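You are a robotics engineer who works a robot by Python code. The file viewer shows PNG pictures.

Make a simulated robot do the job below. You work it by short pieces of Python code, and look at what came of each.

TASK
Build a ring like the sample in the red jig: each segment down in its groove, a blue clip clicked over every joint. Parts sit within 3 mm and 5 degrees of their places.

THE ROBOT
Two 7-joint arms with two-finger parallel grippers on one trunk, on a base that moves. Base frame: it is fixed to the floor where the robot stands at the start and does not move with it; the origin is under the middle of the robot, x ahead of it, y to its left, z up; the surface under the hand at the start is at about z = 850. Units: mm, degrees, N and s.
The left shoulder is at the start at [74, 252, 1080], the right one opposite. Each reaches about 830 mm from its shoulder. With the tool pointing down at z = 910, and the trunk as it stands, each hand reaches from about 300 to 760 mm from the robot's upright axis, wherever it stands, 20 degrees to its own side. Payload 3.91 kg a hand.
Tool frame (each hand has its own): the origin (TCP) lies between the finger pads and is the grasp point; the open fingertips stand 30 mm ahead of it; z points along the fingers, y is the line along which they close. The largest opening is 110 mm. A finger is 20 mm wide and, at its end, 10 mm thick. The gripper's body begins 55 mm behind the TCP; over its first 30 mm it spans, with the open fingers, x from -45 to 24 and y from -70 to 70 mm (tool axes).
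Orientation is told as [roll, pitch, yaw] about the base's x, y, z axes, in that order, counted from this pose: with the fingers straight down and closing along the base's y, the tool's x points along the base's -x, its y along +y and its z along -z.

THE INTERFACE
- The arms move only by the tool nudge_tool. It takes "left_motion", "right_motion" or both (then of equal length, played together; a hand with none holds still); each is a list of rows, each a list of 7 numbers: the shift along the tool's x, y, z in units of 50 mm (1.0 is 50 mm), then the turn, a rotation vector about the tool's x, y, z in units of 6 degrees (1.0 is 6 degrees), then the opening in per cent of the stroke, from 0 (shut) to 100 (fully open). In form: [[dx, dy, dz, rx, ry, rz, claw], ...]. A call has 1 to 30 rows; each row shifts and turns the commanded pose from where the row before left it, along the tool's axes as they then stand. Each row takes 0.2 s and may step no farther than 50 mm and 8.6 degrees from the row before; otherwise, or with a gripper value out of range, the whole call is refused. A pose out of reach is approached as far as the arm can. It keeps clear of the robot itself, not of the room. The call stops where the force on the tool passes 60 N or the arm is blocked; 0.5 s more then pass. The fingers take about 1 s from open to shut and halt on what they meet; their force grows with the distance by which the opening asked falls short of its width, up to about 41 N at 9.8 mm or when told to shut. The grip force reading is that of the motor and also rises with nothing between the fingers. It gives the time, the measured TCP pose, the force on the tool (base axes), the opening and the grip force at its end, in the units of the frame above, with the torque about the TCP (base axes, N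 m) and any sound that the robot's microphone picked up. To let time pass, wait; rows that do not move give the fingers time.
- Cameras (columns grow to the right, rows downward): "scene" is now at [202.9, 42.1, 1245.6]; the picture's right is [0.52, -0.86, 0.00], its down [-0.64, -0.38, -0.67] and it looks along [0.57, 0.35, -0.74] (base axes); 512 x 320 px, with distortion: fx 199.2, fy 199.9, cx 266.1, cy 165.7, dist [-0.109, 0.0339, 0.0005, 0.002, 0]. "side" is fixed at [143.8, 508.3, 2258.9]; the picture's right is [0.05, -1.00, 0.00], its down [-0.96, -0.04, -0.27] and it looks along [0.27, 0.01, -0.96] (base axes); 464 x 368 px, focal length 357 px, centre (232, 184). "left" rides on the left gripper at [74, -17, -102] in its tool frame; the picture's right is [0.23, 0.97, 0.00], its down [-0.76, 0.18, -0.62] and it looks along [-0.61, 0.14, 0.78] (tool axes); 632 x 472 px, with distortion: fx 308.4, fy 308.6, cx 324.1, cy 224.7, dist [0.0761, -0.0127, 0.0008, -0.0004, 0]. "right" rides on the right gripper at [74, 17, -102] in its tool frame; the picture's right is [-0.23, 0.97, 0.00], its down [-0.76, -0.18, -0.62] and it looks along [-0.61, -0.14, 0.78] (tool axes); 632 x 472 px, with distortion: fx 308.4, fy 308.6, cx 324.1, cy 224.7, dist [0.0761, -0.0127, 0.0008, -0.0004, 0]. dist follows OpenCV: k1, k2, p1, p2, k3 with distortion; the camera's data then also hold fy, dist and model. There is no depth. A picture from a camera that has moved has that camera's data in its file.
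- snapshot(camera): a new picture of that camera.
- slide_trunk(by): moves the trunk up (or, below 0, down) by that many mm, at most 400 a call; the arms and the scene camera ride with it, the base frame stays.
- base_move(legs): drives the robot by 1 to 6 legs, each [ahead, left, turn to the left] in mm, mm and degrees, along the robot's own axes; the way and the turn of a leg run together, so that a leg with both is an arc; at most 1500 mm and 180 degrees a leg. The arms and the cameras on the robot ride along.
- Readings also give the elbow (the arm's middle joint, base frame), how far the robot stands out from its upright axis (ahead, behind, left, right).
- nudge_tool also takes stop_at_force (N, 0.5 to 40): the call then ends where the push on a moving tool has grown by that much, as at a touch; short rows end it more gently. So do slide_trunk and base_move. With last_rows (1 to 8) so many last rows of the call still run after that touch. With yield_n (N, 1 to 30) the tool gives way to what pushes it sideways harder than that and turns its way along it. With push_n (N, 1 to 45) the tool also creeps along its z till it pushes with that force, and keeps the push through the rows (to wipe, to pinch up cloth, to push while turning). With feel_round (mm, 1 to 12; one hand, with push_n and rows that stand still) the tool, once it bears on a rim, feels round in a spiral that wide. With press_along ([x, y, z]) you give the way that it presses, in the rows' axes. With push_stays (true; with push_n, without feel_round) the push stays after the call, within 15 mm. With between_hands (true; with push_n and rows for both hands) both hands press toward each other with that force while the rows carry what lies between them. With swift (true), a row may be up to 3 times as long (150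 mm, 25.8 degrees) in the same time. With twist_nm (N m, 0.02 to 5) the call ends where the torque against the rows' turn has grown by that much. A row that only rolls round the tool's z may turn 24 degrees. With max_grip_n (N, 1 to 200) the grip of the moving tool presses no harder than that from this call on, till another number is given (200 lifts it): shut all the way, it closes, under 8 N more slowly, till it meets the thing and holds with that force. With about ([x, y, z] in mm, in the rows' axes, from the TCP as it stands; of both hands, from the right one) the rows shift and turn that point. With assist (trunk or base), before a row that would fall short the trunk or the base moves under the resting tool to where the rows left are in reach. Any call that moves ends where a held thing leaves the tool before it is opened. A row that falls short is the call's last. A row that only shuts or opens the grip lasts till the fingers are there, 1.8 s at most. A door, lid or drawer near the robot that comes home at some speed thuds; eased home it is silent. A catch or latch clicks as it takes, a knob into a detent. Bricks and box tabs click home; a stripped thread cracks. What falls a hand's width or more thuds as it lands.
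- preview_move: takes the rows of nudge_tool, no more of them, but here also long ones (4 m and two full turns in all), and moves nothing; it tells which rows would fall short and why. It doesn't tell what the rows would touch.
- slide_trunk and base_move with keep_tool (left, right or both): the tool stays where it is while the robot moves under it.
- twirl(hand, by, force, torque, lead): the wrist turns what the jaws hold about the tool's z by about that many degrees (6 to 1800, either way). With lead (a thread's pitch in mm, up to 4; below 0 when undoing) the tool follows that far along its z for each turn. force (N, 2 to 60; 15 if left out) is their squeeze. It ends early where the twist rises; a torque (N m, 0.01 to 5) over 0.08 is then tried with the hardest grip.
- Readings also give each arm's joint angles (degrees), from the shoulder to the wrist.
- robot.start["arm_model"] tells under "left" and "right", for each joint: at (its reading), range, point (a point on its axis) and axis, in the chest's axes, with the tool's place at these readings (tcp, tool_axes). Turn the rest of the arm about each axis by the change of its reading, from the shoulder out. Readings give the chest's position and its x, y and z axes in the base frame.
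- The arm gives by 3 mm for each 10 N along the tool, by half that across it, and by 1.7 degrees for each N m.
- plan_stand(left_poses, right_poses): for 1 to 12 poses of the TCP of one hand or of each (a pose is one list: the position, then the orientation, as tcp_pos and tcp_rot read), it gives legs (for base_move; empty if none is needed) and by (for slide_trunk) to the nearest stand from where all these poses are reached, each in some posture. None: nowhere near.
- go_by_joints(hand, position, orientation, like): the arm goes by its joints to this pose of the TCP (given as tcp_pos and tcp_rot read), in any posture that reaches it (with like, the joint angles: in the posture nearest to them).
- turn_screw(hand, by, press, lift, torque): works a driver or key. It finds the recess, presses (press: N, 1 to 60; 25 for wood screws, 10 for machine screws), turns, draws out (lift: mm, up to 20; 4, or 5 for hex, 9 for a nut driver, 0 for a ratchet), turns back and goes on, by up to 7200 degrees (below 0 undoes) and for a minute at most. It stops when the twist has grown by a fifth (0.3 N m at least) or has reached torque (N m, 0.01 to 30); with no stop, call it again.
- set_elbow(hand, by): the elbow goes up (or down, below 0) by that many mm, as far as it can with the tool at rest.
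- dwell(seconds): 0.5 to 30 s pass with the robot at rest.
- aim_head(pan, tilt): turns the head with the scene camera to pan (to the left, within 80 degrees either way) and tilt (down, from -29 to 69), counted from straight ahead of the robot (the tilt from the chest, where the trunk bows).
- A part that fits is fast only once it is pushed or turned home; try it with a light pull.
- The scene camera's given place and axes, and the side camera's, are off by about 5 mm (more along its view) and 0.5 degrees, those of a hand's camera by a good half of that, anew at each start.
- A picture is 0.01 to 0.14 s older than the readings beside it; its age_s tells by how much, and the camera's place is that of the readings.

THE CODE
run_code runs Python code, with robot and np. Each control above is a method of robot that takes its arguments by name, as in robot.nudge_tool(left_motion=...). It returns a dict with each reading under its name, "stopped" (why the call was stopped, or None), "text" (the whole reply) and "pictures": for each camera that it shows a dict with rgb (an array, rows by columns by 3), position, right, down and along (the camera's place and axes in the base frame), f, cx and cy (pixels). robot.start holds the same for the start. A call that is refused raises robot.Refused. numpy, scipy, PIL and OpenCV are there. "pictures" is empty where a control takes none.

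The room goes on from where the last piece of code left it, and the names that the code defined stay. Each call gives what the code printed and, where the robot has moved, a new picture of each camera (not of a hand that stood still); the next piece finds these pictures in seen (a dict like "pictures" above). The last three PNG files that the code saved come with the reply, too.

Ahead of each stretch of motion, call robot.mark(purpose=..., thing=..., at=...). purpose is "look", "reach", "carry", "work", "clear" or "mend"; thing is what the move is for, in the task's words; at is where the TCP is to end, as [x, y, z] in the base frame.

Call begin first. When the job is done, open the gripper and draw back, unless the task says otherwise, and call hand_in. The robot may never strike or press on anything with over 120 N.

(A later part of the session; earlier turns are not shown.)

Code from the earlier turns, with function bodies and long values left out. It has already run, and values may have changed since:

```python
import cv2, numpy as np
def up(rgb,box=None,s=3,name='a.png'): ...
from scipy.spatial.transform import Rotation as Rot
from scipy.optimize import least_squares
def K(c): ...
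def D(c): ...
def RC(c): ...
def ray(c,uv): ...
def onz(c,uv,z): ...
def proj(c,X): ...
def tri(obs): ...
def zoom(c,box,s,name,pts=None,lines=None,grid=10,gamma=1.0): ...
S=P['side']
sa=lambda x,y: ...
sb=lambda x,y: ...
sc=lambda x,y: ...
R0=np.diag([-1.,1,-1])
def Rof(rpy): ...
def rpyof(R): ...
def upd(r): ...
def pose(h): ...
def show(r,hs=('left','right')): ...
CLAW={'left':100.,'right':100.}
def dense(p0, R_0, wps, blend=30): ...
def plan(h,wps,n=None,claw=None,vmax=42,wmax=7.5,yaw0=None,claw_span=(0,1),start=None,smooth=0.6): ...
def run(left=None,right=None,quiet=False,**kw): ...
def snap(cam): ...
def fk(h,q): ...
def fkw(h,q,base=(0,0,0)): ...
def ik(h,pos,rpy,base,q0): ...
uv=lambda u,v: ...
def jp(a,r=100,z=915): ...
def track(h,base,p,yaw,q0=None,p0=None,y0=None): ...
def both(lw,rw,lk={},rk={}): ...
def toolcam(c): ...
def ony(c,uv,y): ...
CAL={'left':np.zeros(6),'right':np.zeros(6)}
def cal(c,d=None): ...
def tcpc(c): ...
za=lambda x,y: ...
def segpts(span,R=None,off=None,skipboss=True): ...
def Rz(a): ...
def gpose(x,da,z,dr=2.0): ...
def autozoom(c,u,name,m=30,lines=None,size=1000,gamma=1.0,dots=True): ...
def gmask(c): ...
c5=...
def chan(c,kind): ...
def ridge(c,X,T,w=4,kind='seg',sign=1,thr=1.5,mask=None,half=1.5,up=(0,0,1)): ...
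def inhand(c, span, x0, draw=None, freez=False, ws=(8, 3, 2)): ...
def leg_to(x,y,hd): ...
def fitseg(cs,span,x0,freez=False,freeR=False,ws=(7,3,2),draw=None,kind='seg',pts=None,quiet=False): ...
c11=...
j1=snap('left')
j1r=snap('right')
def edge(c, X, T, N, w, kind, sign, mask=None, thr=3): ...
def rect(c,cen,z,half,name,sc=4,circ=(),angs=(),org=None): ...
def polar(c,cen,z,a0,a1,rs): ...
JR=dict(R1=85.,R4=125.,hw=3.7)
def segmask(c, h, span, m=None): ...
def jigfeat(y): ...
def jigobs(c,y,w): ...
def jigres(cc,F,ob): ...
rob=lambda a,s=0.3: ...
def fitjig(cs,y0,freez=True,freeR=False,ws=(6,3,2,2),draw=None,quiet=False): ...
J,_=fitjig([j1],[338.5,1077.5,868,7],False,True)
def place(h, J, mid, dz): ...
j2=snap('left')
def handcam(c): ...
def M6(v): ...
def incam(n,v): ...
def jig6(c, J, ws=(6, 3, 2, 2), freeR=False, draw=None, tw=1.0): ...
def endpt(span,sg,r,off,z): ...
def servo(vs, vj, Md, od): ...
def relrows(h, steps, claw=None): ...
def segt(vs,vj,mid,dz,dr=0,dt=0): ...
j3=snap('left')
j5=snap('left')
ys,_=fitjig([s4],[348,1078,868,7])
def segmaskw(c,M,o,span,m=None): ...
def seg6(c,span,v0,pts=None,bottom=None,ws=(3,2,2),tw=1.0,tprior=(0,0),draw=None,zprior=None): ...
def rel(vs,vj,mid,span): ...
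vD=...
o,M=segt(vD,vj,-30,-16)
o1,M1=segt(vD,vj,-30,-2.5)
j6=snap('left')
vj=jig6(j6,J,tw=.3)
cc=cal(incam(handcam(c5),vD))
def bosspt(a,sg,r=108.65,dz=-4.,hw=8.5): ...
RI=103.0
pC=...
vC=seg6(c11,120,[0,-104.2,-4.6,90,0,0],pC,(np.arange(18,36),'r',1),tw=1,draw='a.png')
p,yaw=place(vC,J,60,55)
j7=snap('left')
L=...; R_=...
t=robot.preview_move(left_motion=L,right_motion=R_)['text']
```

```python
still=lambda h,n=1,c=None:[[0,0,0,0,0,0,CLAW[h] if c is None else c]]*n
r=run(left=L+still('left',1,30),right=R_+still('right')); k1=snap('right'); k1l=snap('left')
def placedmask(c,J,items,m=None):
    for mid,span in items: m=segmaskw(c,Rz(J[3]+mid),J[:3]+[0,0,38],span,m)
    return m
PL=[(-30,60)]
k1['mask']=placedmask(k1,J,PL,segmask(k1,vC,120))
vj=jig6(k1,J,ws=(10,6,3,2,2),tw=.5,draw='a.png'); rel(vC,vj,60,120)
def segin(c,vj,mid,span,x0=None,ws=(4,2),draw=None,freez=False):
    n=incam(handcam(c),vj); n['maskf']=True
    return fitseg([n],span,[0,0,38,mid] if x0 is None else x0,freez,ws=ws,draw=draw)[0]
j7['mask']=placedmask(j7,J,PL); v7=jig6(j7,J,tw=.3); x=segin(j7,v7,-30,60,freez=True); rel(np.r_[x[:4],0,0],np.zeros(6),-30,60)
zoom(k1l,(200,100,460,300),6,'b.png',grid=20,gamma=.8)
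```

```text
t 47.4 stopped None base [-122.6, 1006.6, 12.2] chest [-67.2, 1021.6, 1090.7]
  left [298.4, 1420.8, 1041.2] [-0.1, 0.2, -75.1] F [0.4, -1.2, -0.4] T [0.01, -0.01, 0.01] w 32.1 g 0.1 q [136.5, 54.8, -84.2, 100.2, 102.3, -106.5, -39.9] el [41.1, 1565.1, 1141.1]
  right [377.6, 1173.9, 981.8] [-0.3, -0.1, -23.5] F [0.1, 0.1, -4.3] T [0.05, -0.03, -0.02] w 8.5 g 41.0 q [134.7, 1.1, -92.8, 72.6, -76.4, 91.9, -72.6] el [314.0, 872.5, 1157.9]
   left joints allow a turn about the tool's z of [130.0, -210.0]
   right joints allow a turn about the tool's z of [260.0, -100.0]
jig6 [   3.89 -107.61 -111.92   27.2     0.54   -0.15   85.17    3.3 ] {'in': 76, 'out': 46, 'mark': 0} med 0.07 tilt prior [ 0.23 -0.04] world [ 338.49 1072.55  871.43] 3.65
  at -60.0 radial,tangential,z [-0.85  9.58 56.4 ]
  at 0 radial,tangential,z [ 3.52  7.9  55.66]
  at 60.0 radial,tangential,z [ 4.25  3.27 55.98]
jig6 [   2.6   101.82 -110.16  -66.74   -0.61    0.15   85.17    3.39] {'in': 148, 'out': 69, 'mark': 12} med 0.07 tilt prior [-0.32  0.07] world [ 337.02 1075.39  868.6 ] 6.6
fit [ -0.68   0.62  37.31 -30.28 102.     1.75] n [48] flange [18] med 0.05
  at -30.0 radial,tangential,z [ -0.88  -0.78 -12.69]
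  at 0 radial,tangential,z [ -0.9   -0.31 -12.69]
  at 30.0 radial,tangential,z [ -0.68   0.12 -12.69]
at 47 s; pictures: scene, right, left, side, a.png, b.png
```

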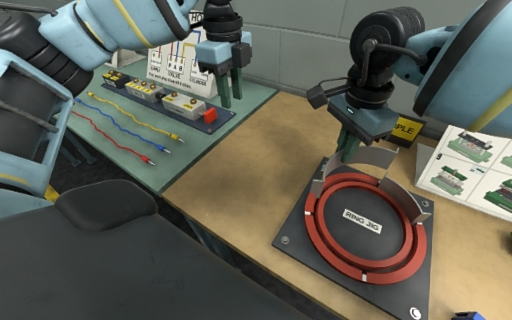

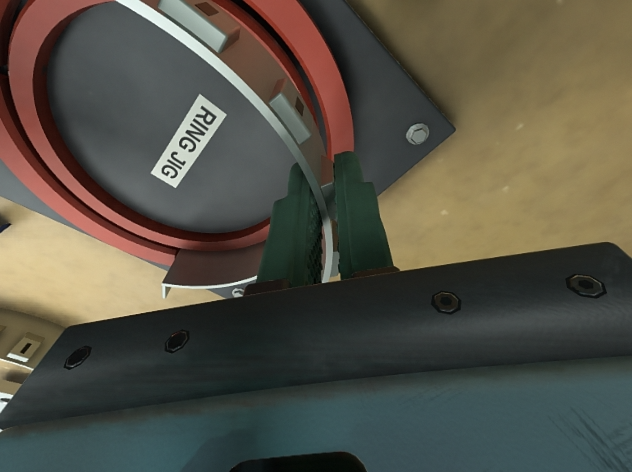

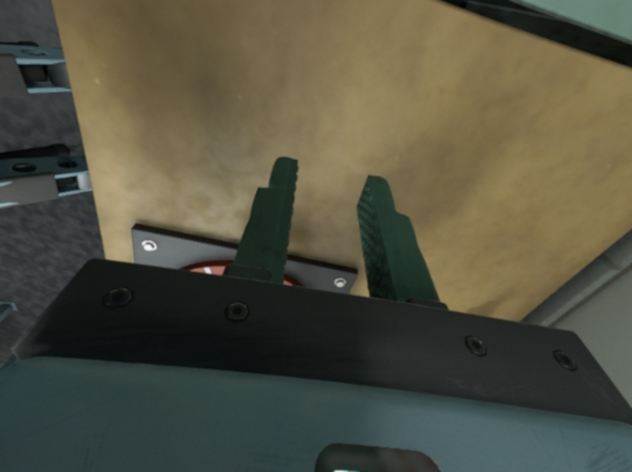

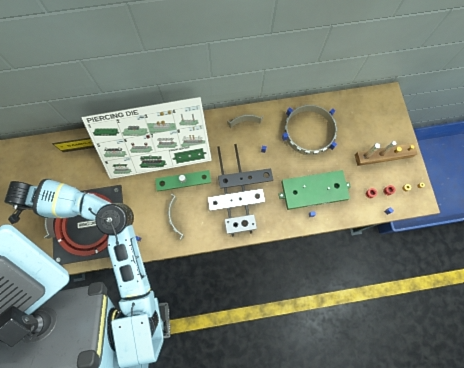

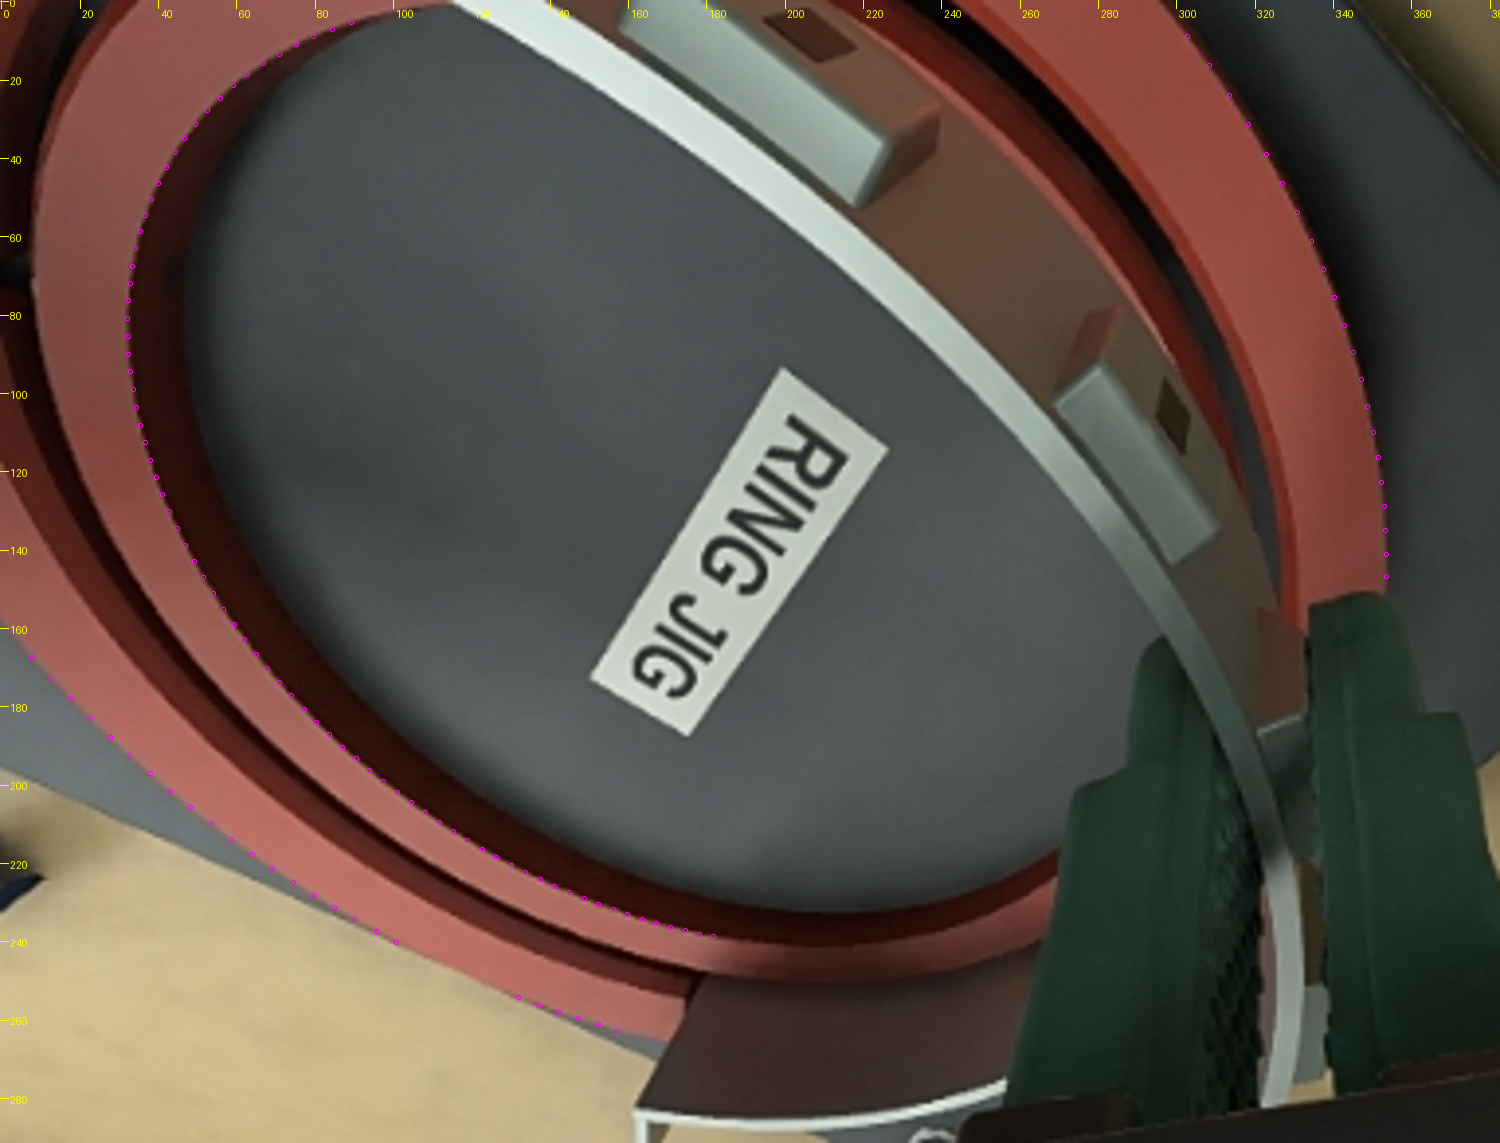

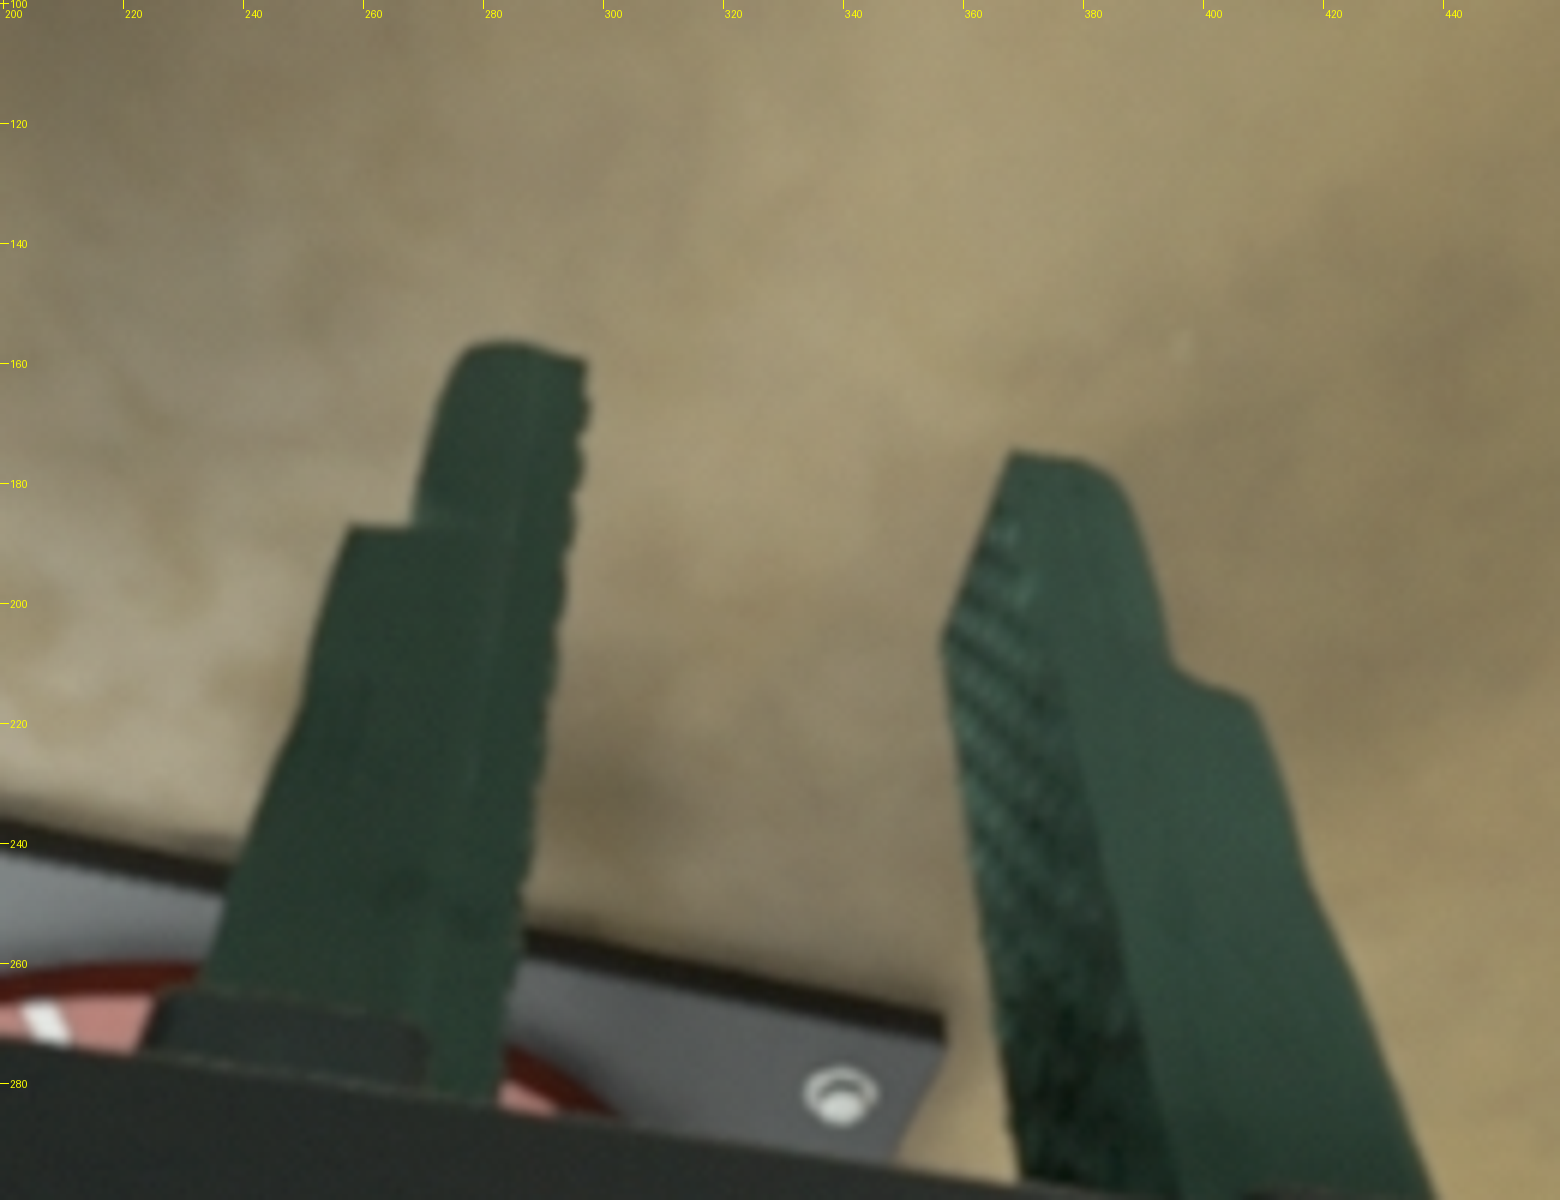

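```python
def labelfeat(l):
    X=[];T=[];N=[]; M=Rz(l[3])
    for sg in(-1,1):
        for s_ in np.linspace(-.9,.9,19): X.append([sg*l[4],s_*l[5],0]); T.append([0,1,0]); N.append([sg,0,0])
        for s_ in np.linspace(-.7,.7,5): X.append([s_*l[4],sg*l[5],0]); T.append([1,0,0]); N.append([0,sg,0])
    return np.array(X)@M.T+l[:3],np.array(T,float)@M.T,np.array(N,float)@M.T
cams=[cal(incam(handcam(c),jig6(c,J,tw=.3))) for c in(j1,j2,j3,j5,j7)]
LB=np.array([0,0,-11.7,5.5,10,39.5])
for w in(4,2,1.5):
    ob=[edge(c,*labelfeat(LB),w,'g',-1,None,25) for c in cams]
    s=least_squares(lambda l:rob(np.concatenate([((proj(c,labelfeat(l)[0][o[:,0].astype(int)])-o[:,1:3])*o[:,3:5]).sum(1) for c,o in zip(cams,ob)])),LB); LB=s.x
print(LB,[len(o) for o in ob],np.median(abs(s.fun)))
_jf=jigfeat; _jo=jigobs
def jigfeat(y):
    F=_jf(y); X,T,N=labelfeat(LB); M=Rz(y[3]); F['label']=(X@M.T+y[:3],T@M.T,N@M.T); return F
def jigobs(c,y,w):
    ob=_jo(c,y,w); ob['label']=edge(cal(c) if c['cam'] in CAL else c,*jigfeat(y)['label'],min(w,2.5),'g',-1,c.get('mask'),25 if w<5 else 1e9); return ob
def jig6(c,J,ws=(6,3,2,2),freeR=False,draw=None,tw=1.0):
    p,R=tcpc(c); Hn=R@R0; M=Hn.T@Rz(J[3]); e=Rot.from_matrix(M).as_euler('zyx',degrees=True); v=np.r_[Hn.T@(J[:3]-p),e[0],e[2],e[1]]; v0=v.copy(); n=handcam(c)
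    y=np.r_[0,0,0,0,JR['R1'],JR['R4'],JR['hw']]; F=jigfeat(y)
    for w in ws:
        vi=v.copy(); ob=jigobs(incam(n,v),y,w)
        f=lambda v:jigres(cal(incam(n,v)),F,ob)
        s=least_squares(lambda v:np.r_[rob(f(v)),(v-vi)*np.array([.05,.05,.05,.1 if w<5 else 20,.1,.1]),(v-v0)[4:6]*tw],v); v=s.x
    print('jig6',v,{k:len(o) for k,o in ob.items()},'med',np.median(abs(f(v))).round(2),'tilt prior',v0[4:6],'world',Hn@v[:3]+p,((v[3]+rpyof(R)[2]+180)%360-180).round(2))
    if draw:
        u=np.concatenate([proj(cal(incam(n,v)),F[k][0][o[:,0].astype(int)]) for k,o in ob.items()]); autozoom(c,u,draw,size=1500)
    return v
vj=jig6(k1,J,ws=(10,6,3,2,2),tw=.5); rel(vC,vj,60,120)
vC2=seg6(k1,120,vC,pC,None,tw=20,tprior=vC[4:6])
s6=snap('scene'); s6['mask']=None; ys,_=fitjig([s6],ys)
cs=incam(s6,np.r_[ys[:4],0,0]); M=M6(vj).T@M6(vC); o=M6(vj).T@(vC[:3]-vj[:3])
def outline(span):
    Ls=[np.array([[102*np.cos(t),102*np.sin(t),z] for t in np.radians(np.linspace(-span/2,span/2,30))]) for z in(0,-50)]
    for sg in(-1,1): Ls.append(np.array([endpt(span,sg,r_,.45,z) for r_,z in[(100.5,0),(120.7,0),(120.7,-33),(110.8,-33),(110.8,-50),(100.5,-50),(100.5,0)]]))
    return Ls
zoom(s6,(295,130,440,235),9,'a.png',gamma=.7,lines=[proj(cs,l@M.T+o) for l in outline(120)])
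```

```text
jig6 [ -30.19  -39.41 -190.37  -70.6    -0.06   -0.57   85.17    3.33] {'in': 68, 'out': 53, 'mark': 12} med 0.05 tilt prior [ 0.33 -0.21] world [ 337.6  1076.59  870.6 ] 6.77
jig6 [  0.1  100.18 -78.23 -67.1   -0.55   0.01  85.17   3.32] {'in': 91, 'out': 48, 'mark': 15} med 0.07 tilt prior [-0.23 -0.07] world [ 337.09 1075.64  870.16] 6.57
jig6 [ -1.15 102.35 -54.93 -67.17  -0.13  -0.23  85.17   3.33] {'in': 76, 'out': 31, 'mark': 14} med 0.06 tilt prior [ 0.16 -0.17] world [ 338.45 1075.45  870.53] 6.59
jig6 [  1.99 102.27 -52.16 -67.15   0.36  -0.59  85.17   3.3 ] {'in': 75, 'out': 29, 'mark': 14} med 0.06 tilt prior [ 0.64 -0.5 ] world [ 337.19 1076.09  870.56] 6.56
jig6 [   2.6   101.82 -110.16  -66.74   -0.61    0.15   85.17    3.39] {'in': 148, 'out': 69, 'mark': 12} med 0.07 tilt prior [-0.32  0.07] world [ 337.02 1075.39  868.6 ] 6.6
[  0.09   0.06 -11.66   5.02  10.26  40.48] [34, 48, 48, 48, 48] 0.0652025476546517
jig6 [   3.88 -107.65 -112.07   30.      0.47   -0.13] {'in': 76, 'out': 49, 'mark': 0, 'label': 48} med 0.11 tilt prior [ 0.23 -0.04] world [ 338.46 1072.53  871.28] 6.45
  at -60.0 radial,tangential,z [-0.53  4.59 56.66]
  at 0 radial,tangential,z [ 3.74  2.73 55.96]
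  at 60.0 radial,tangential,z [ 4.26 -1.88 56.18]
seg6 [   0.74 -104.31   -5.15   90.     -0.06   -0.29] [24] med 0.07 cost 2.18 [ 0.31  0.38 -0.7  -0.21 -1.01 -1.23 -0.21 -0.07  1.05  1.21  0.77  1.34  0.05 -0.48 -0.29  0.42 -0.77 -0.19]
jig [ 343.35 1077.97  873.83    6.89   85.17  123.8     3.39] [{'in': 180, 'out': 127, 'mark': 42, 'label': 48}] med 0.07
at 47 s; pictures: a.png
```

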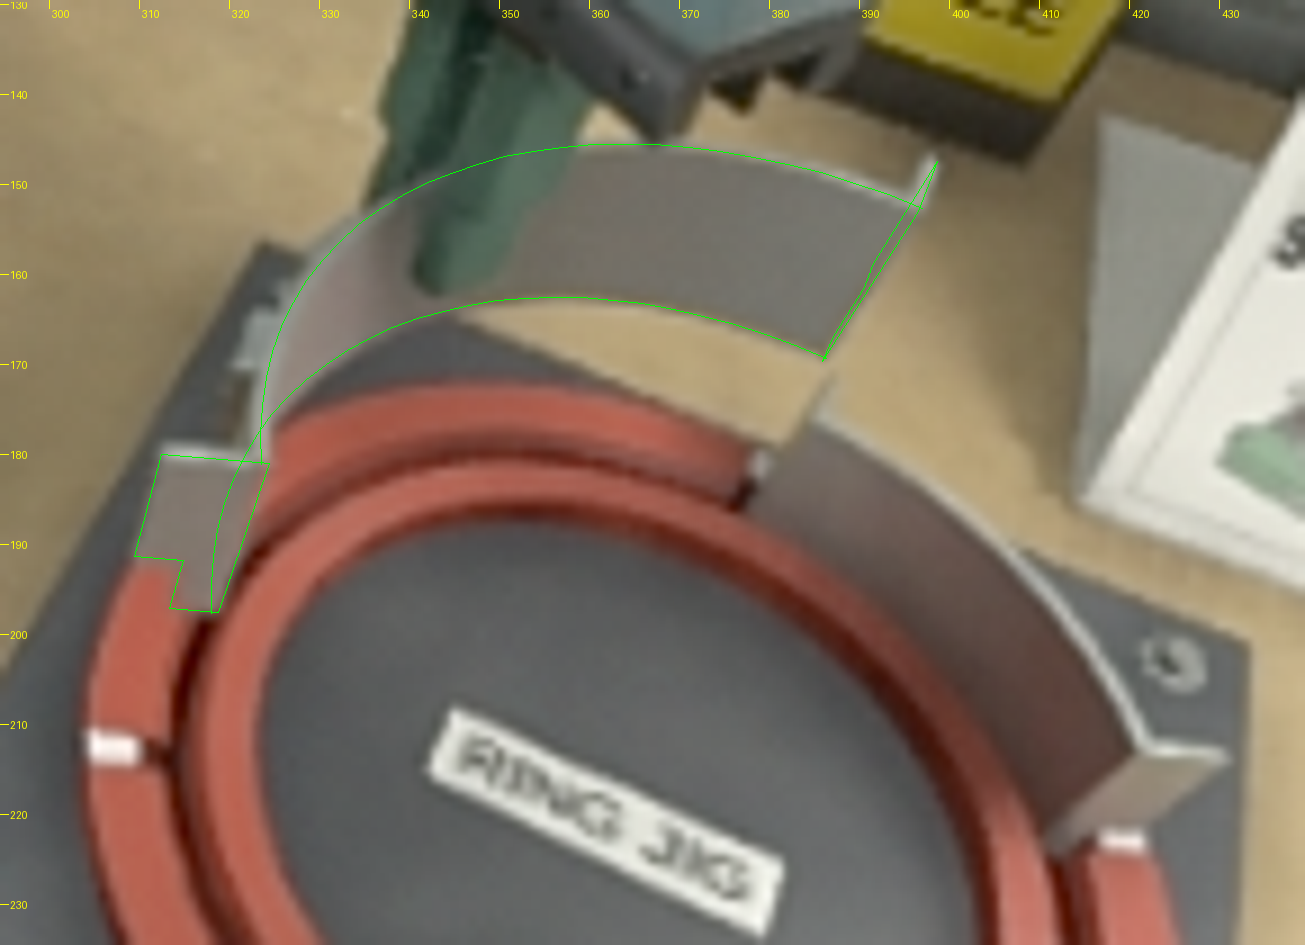

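```python
o,M=servo(vC,vj,Rz(60),np.array([0,3.0,2+50])); print(o,Rot.from_matrix(M).as_rotvec(degrees=True))
r=run(right=relrows('right',[(o,M,5),(o,M,1)])); k2=snap('right'); k2['mask']=placedmask(k2,J,PL,segmask(k2,vC,120))
JRt=J.copy(); JRt[:4]=[338.5,1072.5,871.3,6.5]
vj=jig6(k2,JRt,tw=.5); rel(vC,vj,60,120)
def scenecheck(vs,vj,span,name,box=(295,140,440,290),s=8):
    global ys
    s6=snap('scene'); s6['mask']=None; ys,_=fitjig([s6],ys,quiet=True)
    cs=incam(s6,np.r_[ys[:4],0,0]); M=M6(vj).T@M6(vs); o=M6(vj).T@(vs[:3]-vj[:3])
    zoom(s6,box,s,name,gamma=.7,lines=[proj(cs,l@M.T+o) for l in outline(span)])
scenecheck(vC,vj,120,'a.png',(295,140,440,235),9)
```

```text
[  1.51  -1.2  -53.94] [0.52 0.16 0.02]
t 48.8 stopped None base [-122.6, 1006.6, 12.2] chest [-66.7, 1019.8, 1091.2]
  right [380.5, 1170.7, 928.0] [0.3, 0.3, -23.5] F [-0.8, -0.4, -4.5] T [0.08, -0.02, 0.01] w 8.5 g 40.7 q [130.2, 2.3, -96.4, 75.5, -79.4, 86.2, -71.6] el [320.0, 863.5, 1129.5]
   right joints allow a turn about the tool's z of [250.0, -100.0]
jig6 [   1.05 -106.18  -55.85   30.06   -0.21   -0.58] {'in': 37, 'out': 20, 'mark': 0, 'label': 48} med 0.27 tilt prior [-0.33 -0.43] world [ 338.75 1072.63  870.28] 6.41
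  at -60.0 radial,tangential,z [0.85 1.46 0.37]
  at 0 radial,tangential,z [ 1.81 -0.07  0.95]
  at 60.0 radial,tangential,z [ 0.96 -1.67  1.27]
at 49 s; pictures: scene, right, side, a.png
```

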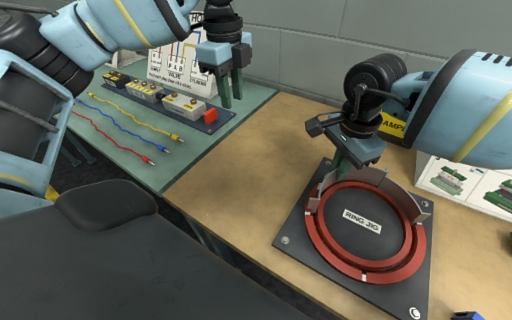

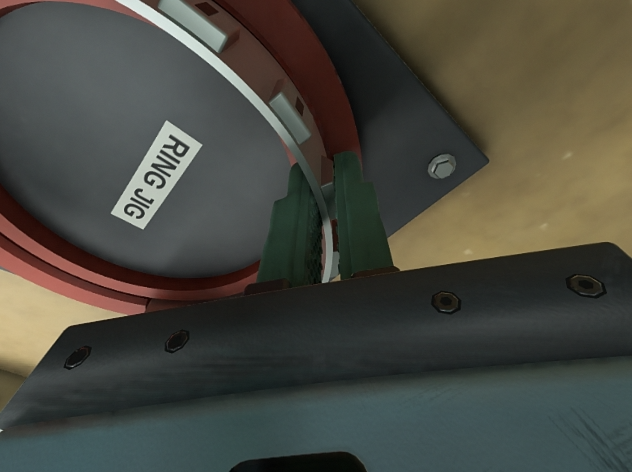

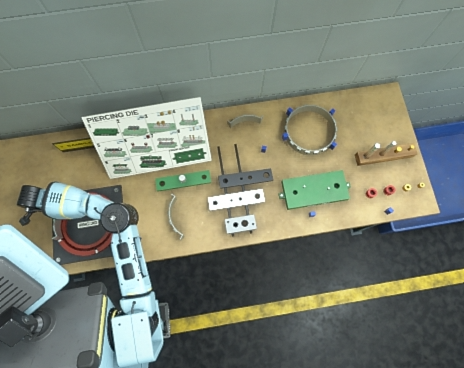

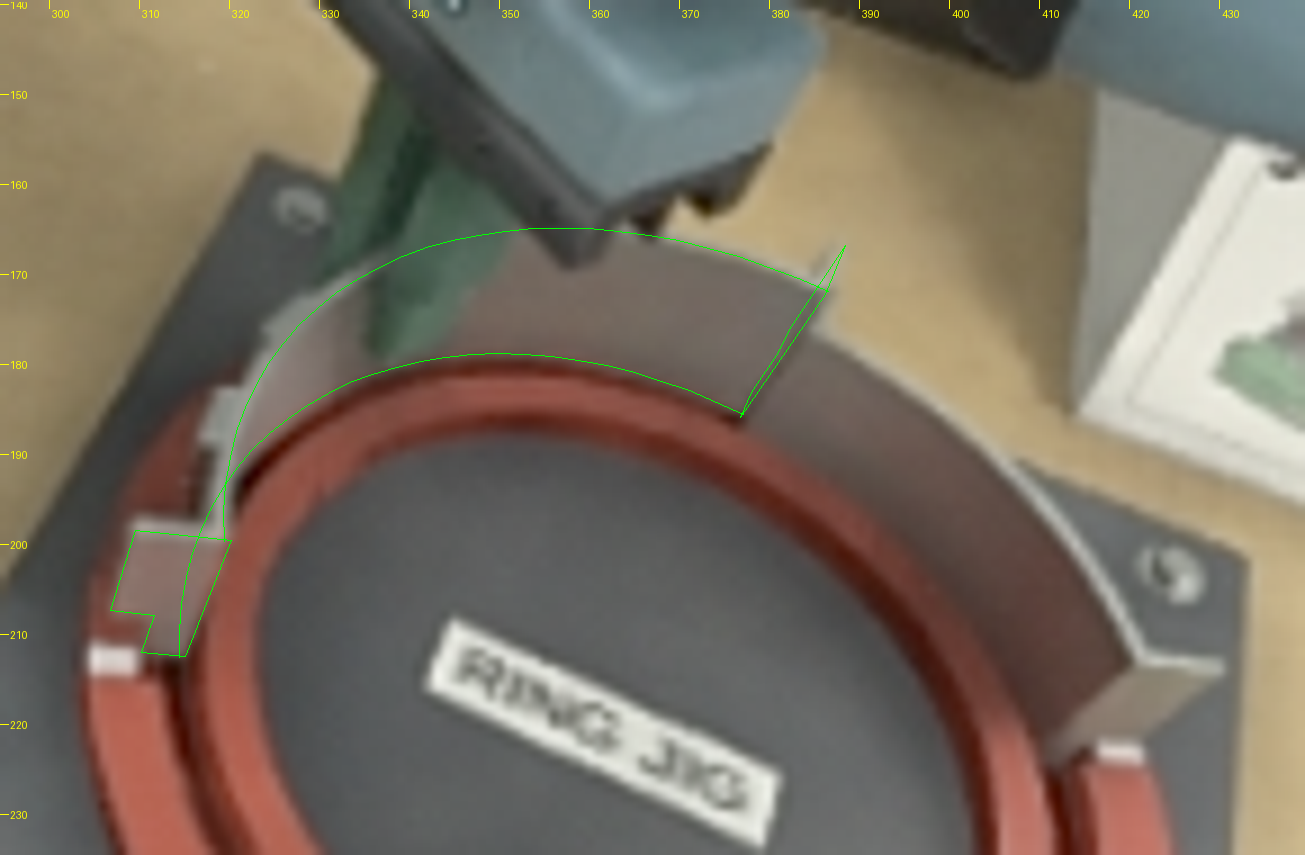

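```python
o1,M1=segt(vC,vj,60,0.8,dr=-0.1,dt=0.2); o,M=segt(vC,vj,60,-14.5,dt=0.2)
r=run(right=relrows('right',[(o1,M1,1),(o1,M1,1),(o,M,5)]),stop_at_force=9); k3=snap('right'); k3['mask']=placedmask(k3,JRt,PL,segmask(k3,vC,120))
vj=jig6(k3,JRt,tw=.5,draw='b.png'); rel(vC,vj,60,120)
scenecheck(vC,vj,120,'a.png',(295,140,440,235),9)
```

```text
t 50.7 stopped None base [-122.6, 1006.6, 12.2] chest [-67.0, 1019.5, 1091.3]
  right [378.2, 1169.3, 915.7] [0.0, 0.0, -23.1] F [-0.1, -1.3, 3.4] T [0.04, 0.13, 0.0] w 8.5 g 40.8 q [129.1, 2.5, -97.1, 76.3, -80.5, 85.3, -71.5] el [322.7, 867.8, 1124.6]
   right joints allow a turn about the tool's z of [250.0, -100.0]
jig6 [   0.79 -103.88  -43.59   29.56   -0.23   -0.37] {'in': 35, 'out': 19, 'mark': 0, 'label': 48} med 0.24 tilt prior [-0.16 -0.17] world [ 339.58 1071.98  871.04] 6.49
  at -60.0 radial,tangential,z [ -0.13   0.31 -11.55]
  at 0 radial,tangential,z [ -0.45   0.64 -11.27]
  at 60.0 radial,tangential,z [ -0.32   1.08 -11.29]
at 51 s; pictures: scene, right, side, b.png, a.png
```

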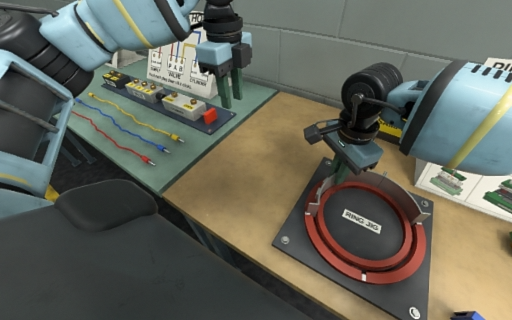

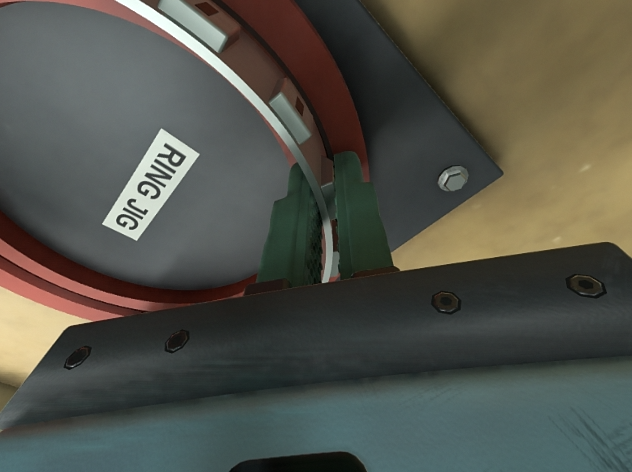

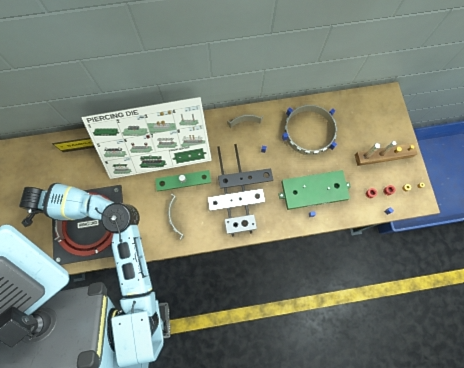

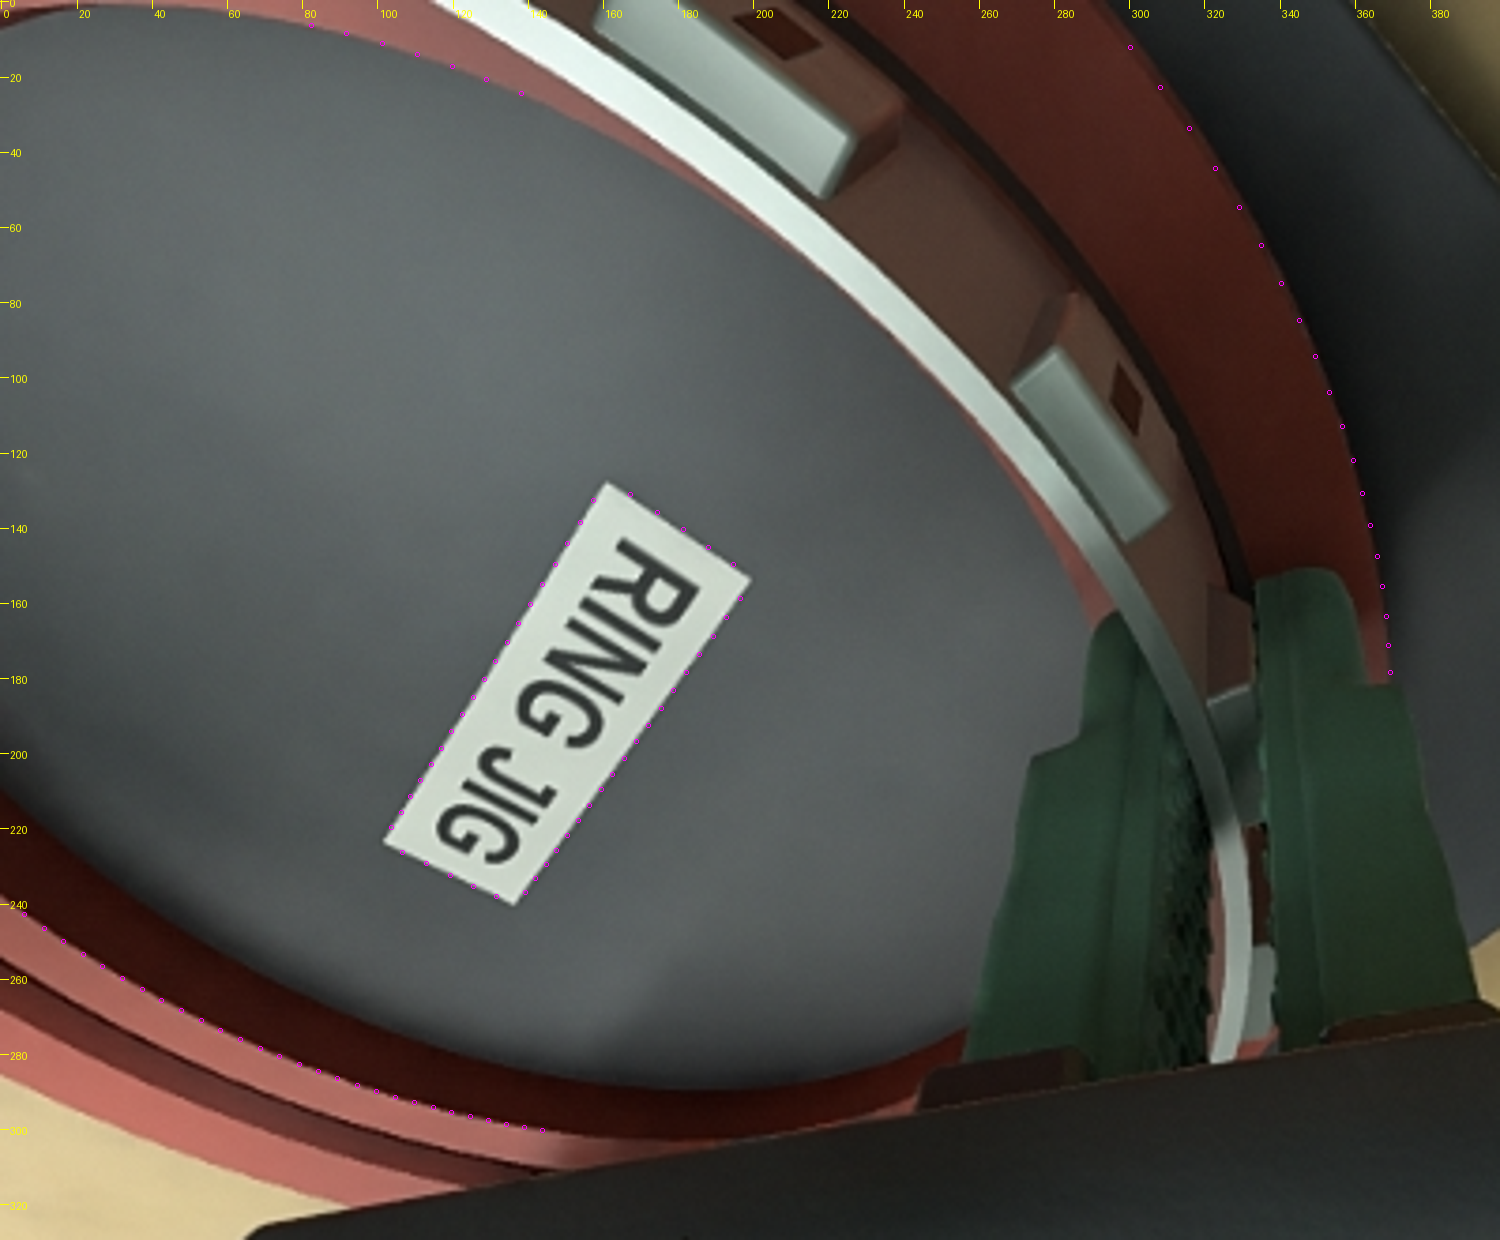

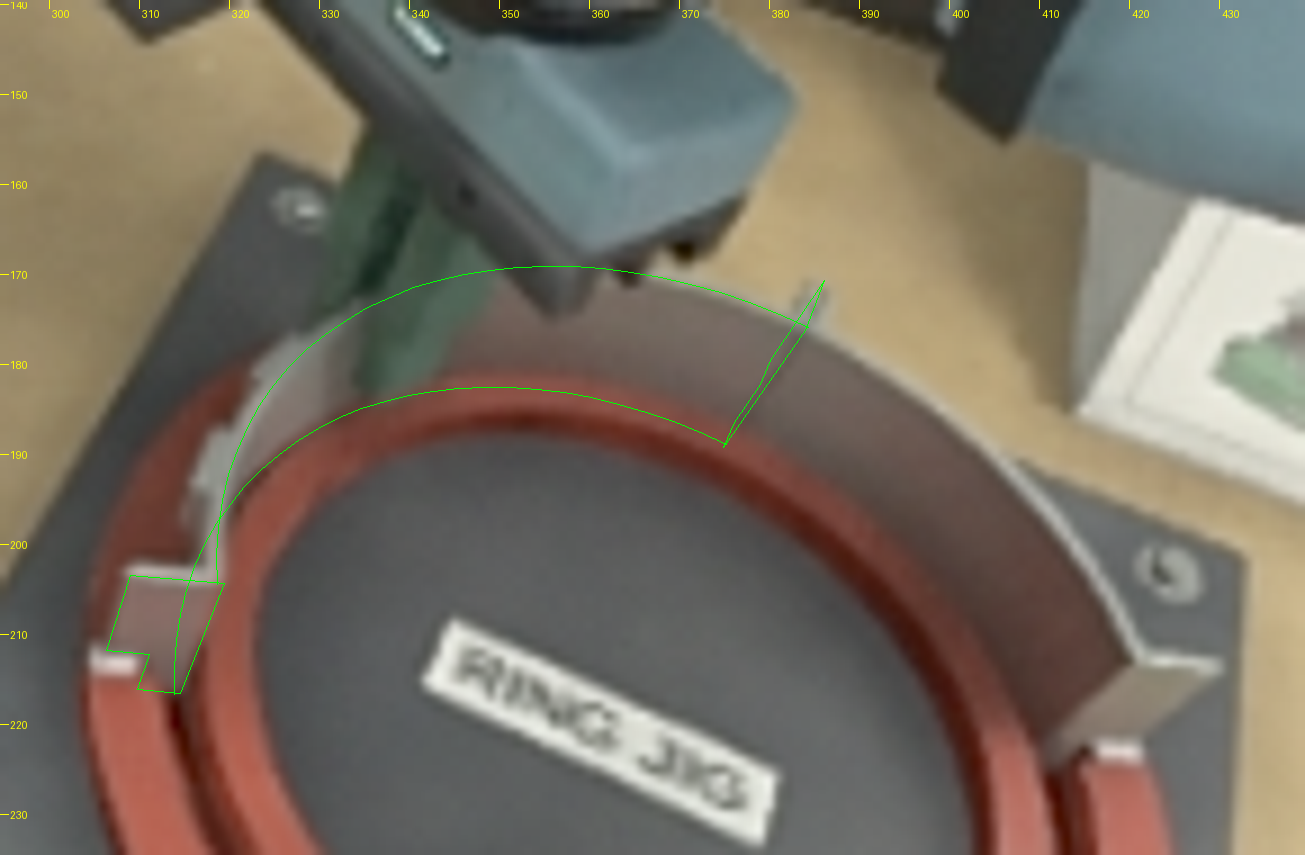

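```python
PL=[(-30,60),(60,120)]
print(onz(cal(j1r),(245,120),897),onz(S,sa(649,700),897),onz(S,sa(618,545),897))
robot.mark(purpose='clear',thing='longest segment',at=[378,1169,975])
r=run(right=[[0,0,-1.5/50,0,0,0,22],[0,0,0,0,0,0,26],[0,0,-.35,0,0,0,26],[0,0,-.7,0,0,0,26]],quiet=True); k4=snap('right')
robot.mark(purpose='reach',thing='100 degree segment',at=[358,748,902])
R_=plan('right',[([374,1100,995],[0,0,-15]),([360,790,990],[0,0,24]),([358,748,955],[0,0,26])],claw=28)
t=robot.preview_move(right_motion=R_)['text']; print(len(R_),t)
if 'every row' in t:
    r=run(right=R_+still('right',1,28)); a1=snap('right')
    x,ob=fitseg([a1],100,[404,655,897,106],ws=(25,15,8,3),draw='a.png'); print(gpose(x,10,902,2.4),x[3]-80)
```

```text
[306.91 692.59 897.  ] [313.31 707.8  897.  ] [463.5 750.8 897. ]
13 every row is in reach
t 55.4 stopped None base [-122.6, 1006.6, 12.2] chest [-67.2, 1021.0, 1090.5]
  right [355.7, 745.5, 959.4] [-0.2, -0.1, 26.1] F [0.6, 0.4, -0.8] T [0.0, -0.04, 0.03] w 31.6 g 0.1 q [133.6, 75.4, -90.9, 123.0, -81.4, 97.7, -145.4] el [181.5, 491.9, 1101.0]
   right joints allow a turn about the tool's z of [310.0, -20.0]
fit [400.08 652.14 897.   105.07 102.     1.75] n [47] flange [6] med 0.14
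[355.84 746.7  902.  ] 25.07259822971666
at 55 s; pictures: scene, right, side, a.png
```

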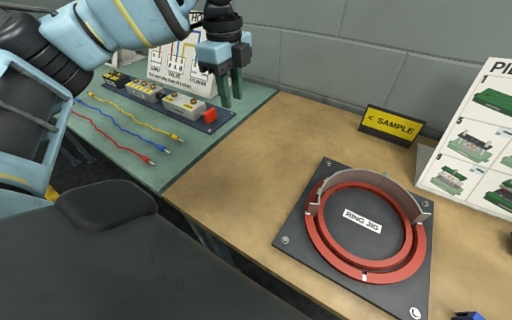

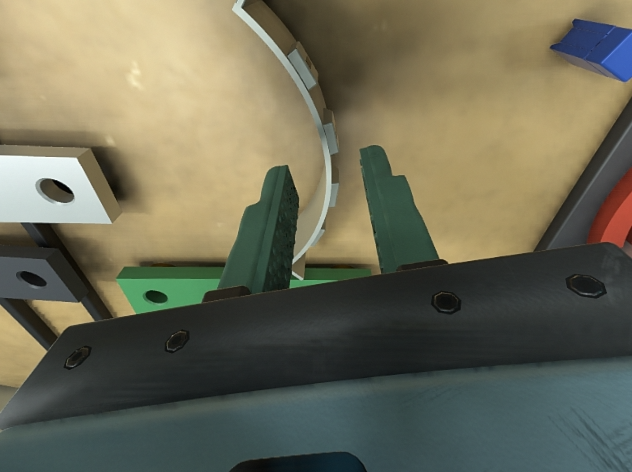

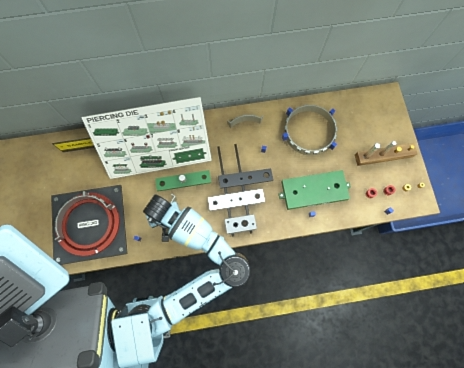

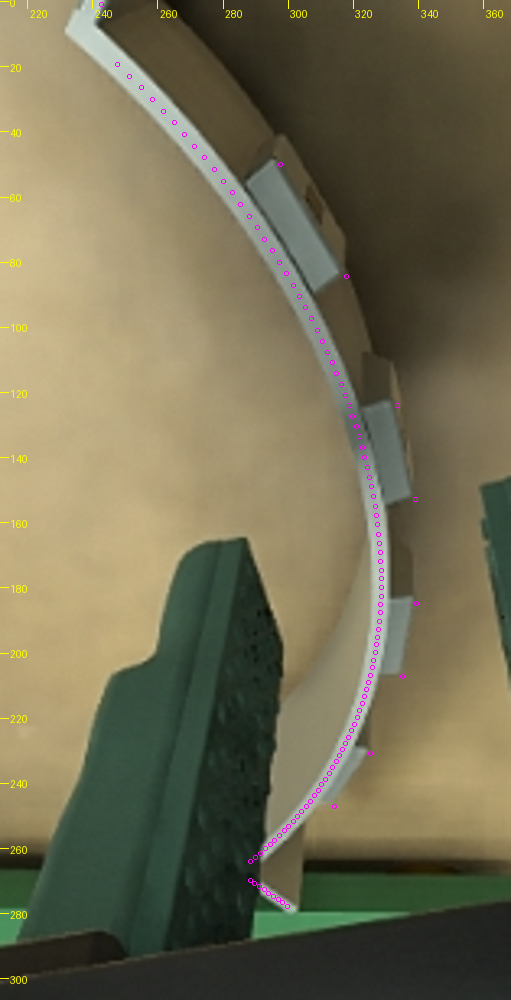

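```python
xA,_=fitseg([a1],100,x,True,ws=(3,2),pts=(np.array([bosspt(30,1),bosspt(30,-1),bosspt(10,1),bosspt(10,-1),endpt(100,1,100.45,.15,0)]),np.array([(296,48.5),(315.7,83),(331.3,122.5),(337.8,151.5),(231.5,9)])))
g=gpose(xA,10,901.5,2.4); print(g,xA[3]-80,tcpc(a1)[0])
r=run(right=plan('right',[(g,[0,0,xA[3]-80])],vmax=22)); a2=snap('right'); a2['maskf']=False
x,_=fitseg([a2],100,xA,True,ws=(8,3,2),draw='a.png'); g2=gpose(x,10,901.5,2.4); print(g2,tcpc(a2)[0])
zoom(a1,(540,5,632,95),10,'b.png',gamma=.7)
```

```text
fit [399.68 651.96 897.99 105.39 102.     1.75] n [47] flange [6] med 0.07
[354.92 746.28 901.5 ] 25.38746294544481 [356.82 745.76 960.12]
t 56.7 stopped None base [-122.6, 1006.6, 12.2] chest [-67.1, 1021.0, 1090.5]
  right [354.8, 747.8, 903.1] [-0.2, 0.1, 25.1] F [0.4, -0.7, -0.1] T [0.01, -0.02, 0.01] w 31.6 g 0.1 q [126.7, 76.2, -93.7, 124.6, -88.1, 90.8, -144.1] el [178.1, 491.5, 1089.1]
   right joints allow a turn about the tool's z of [310.0, -20.0]
fit [399.55 651.09 897.31 105.12 102.     1.75] n [30] flange [3] med 0.17
[355.24 745.62 901.5 ] [355.84 746.69 902.94]
at 57 s; pictures: scene, right, side, a.png, b.png
```

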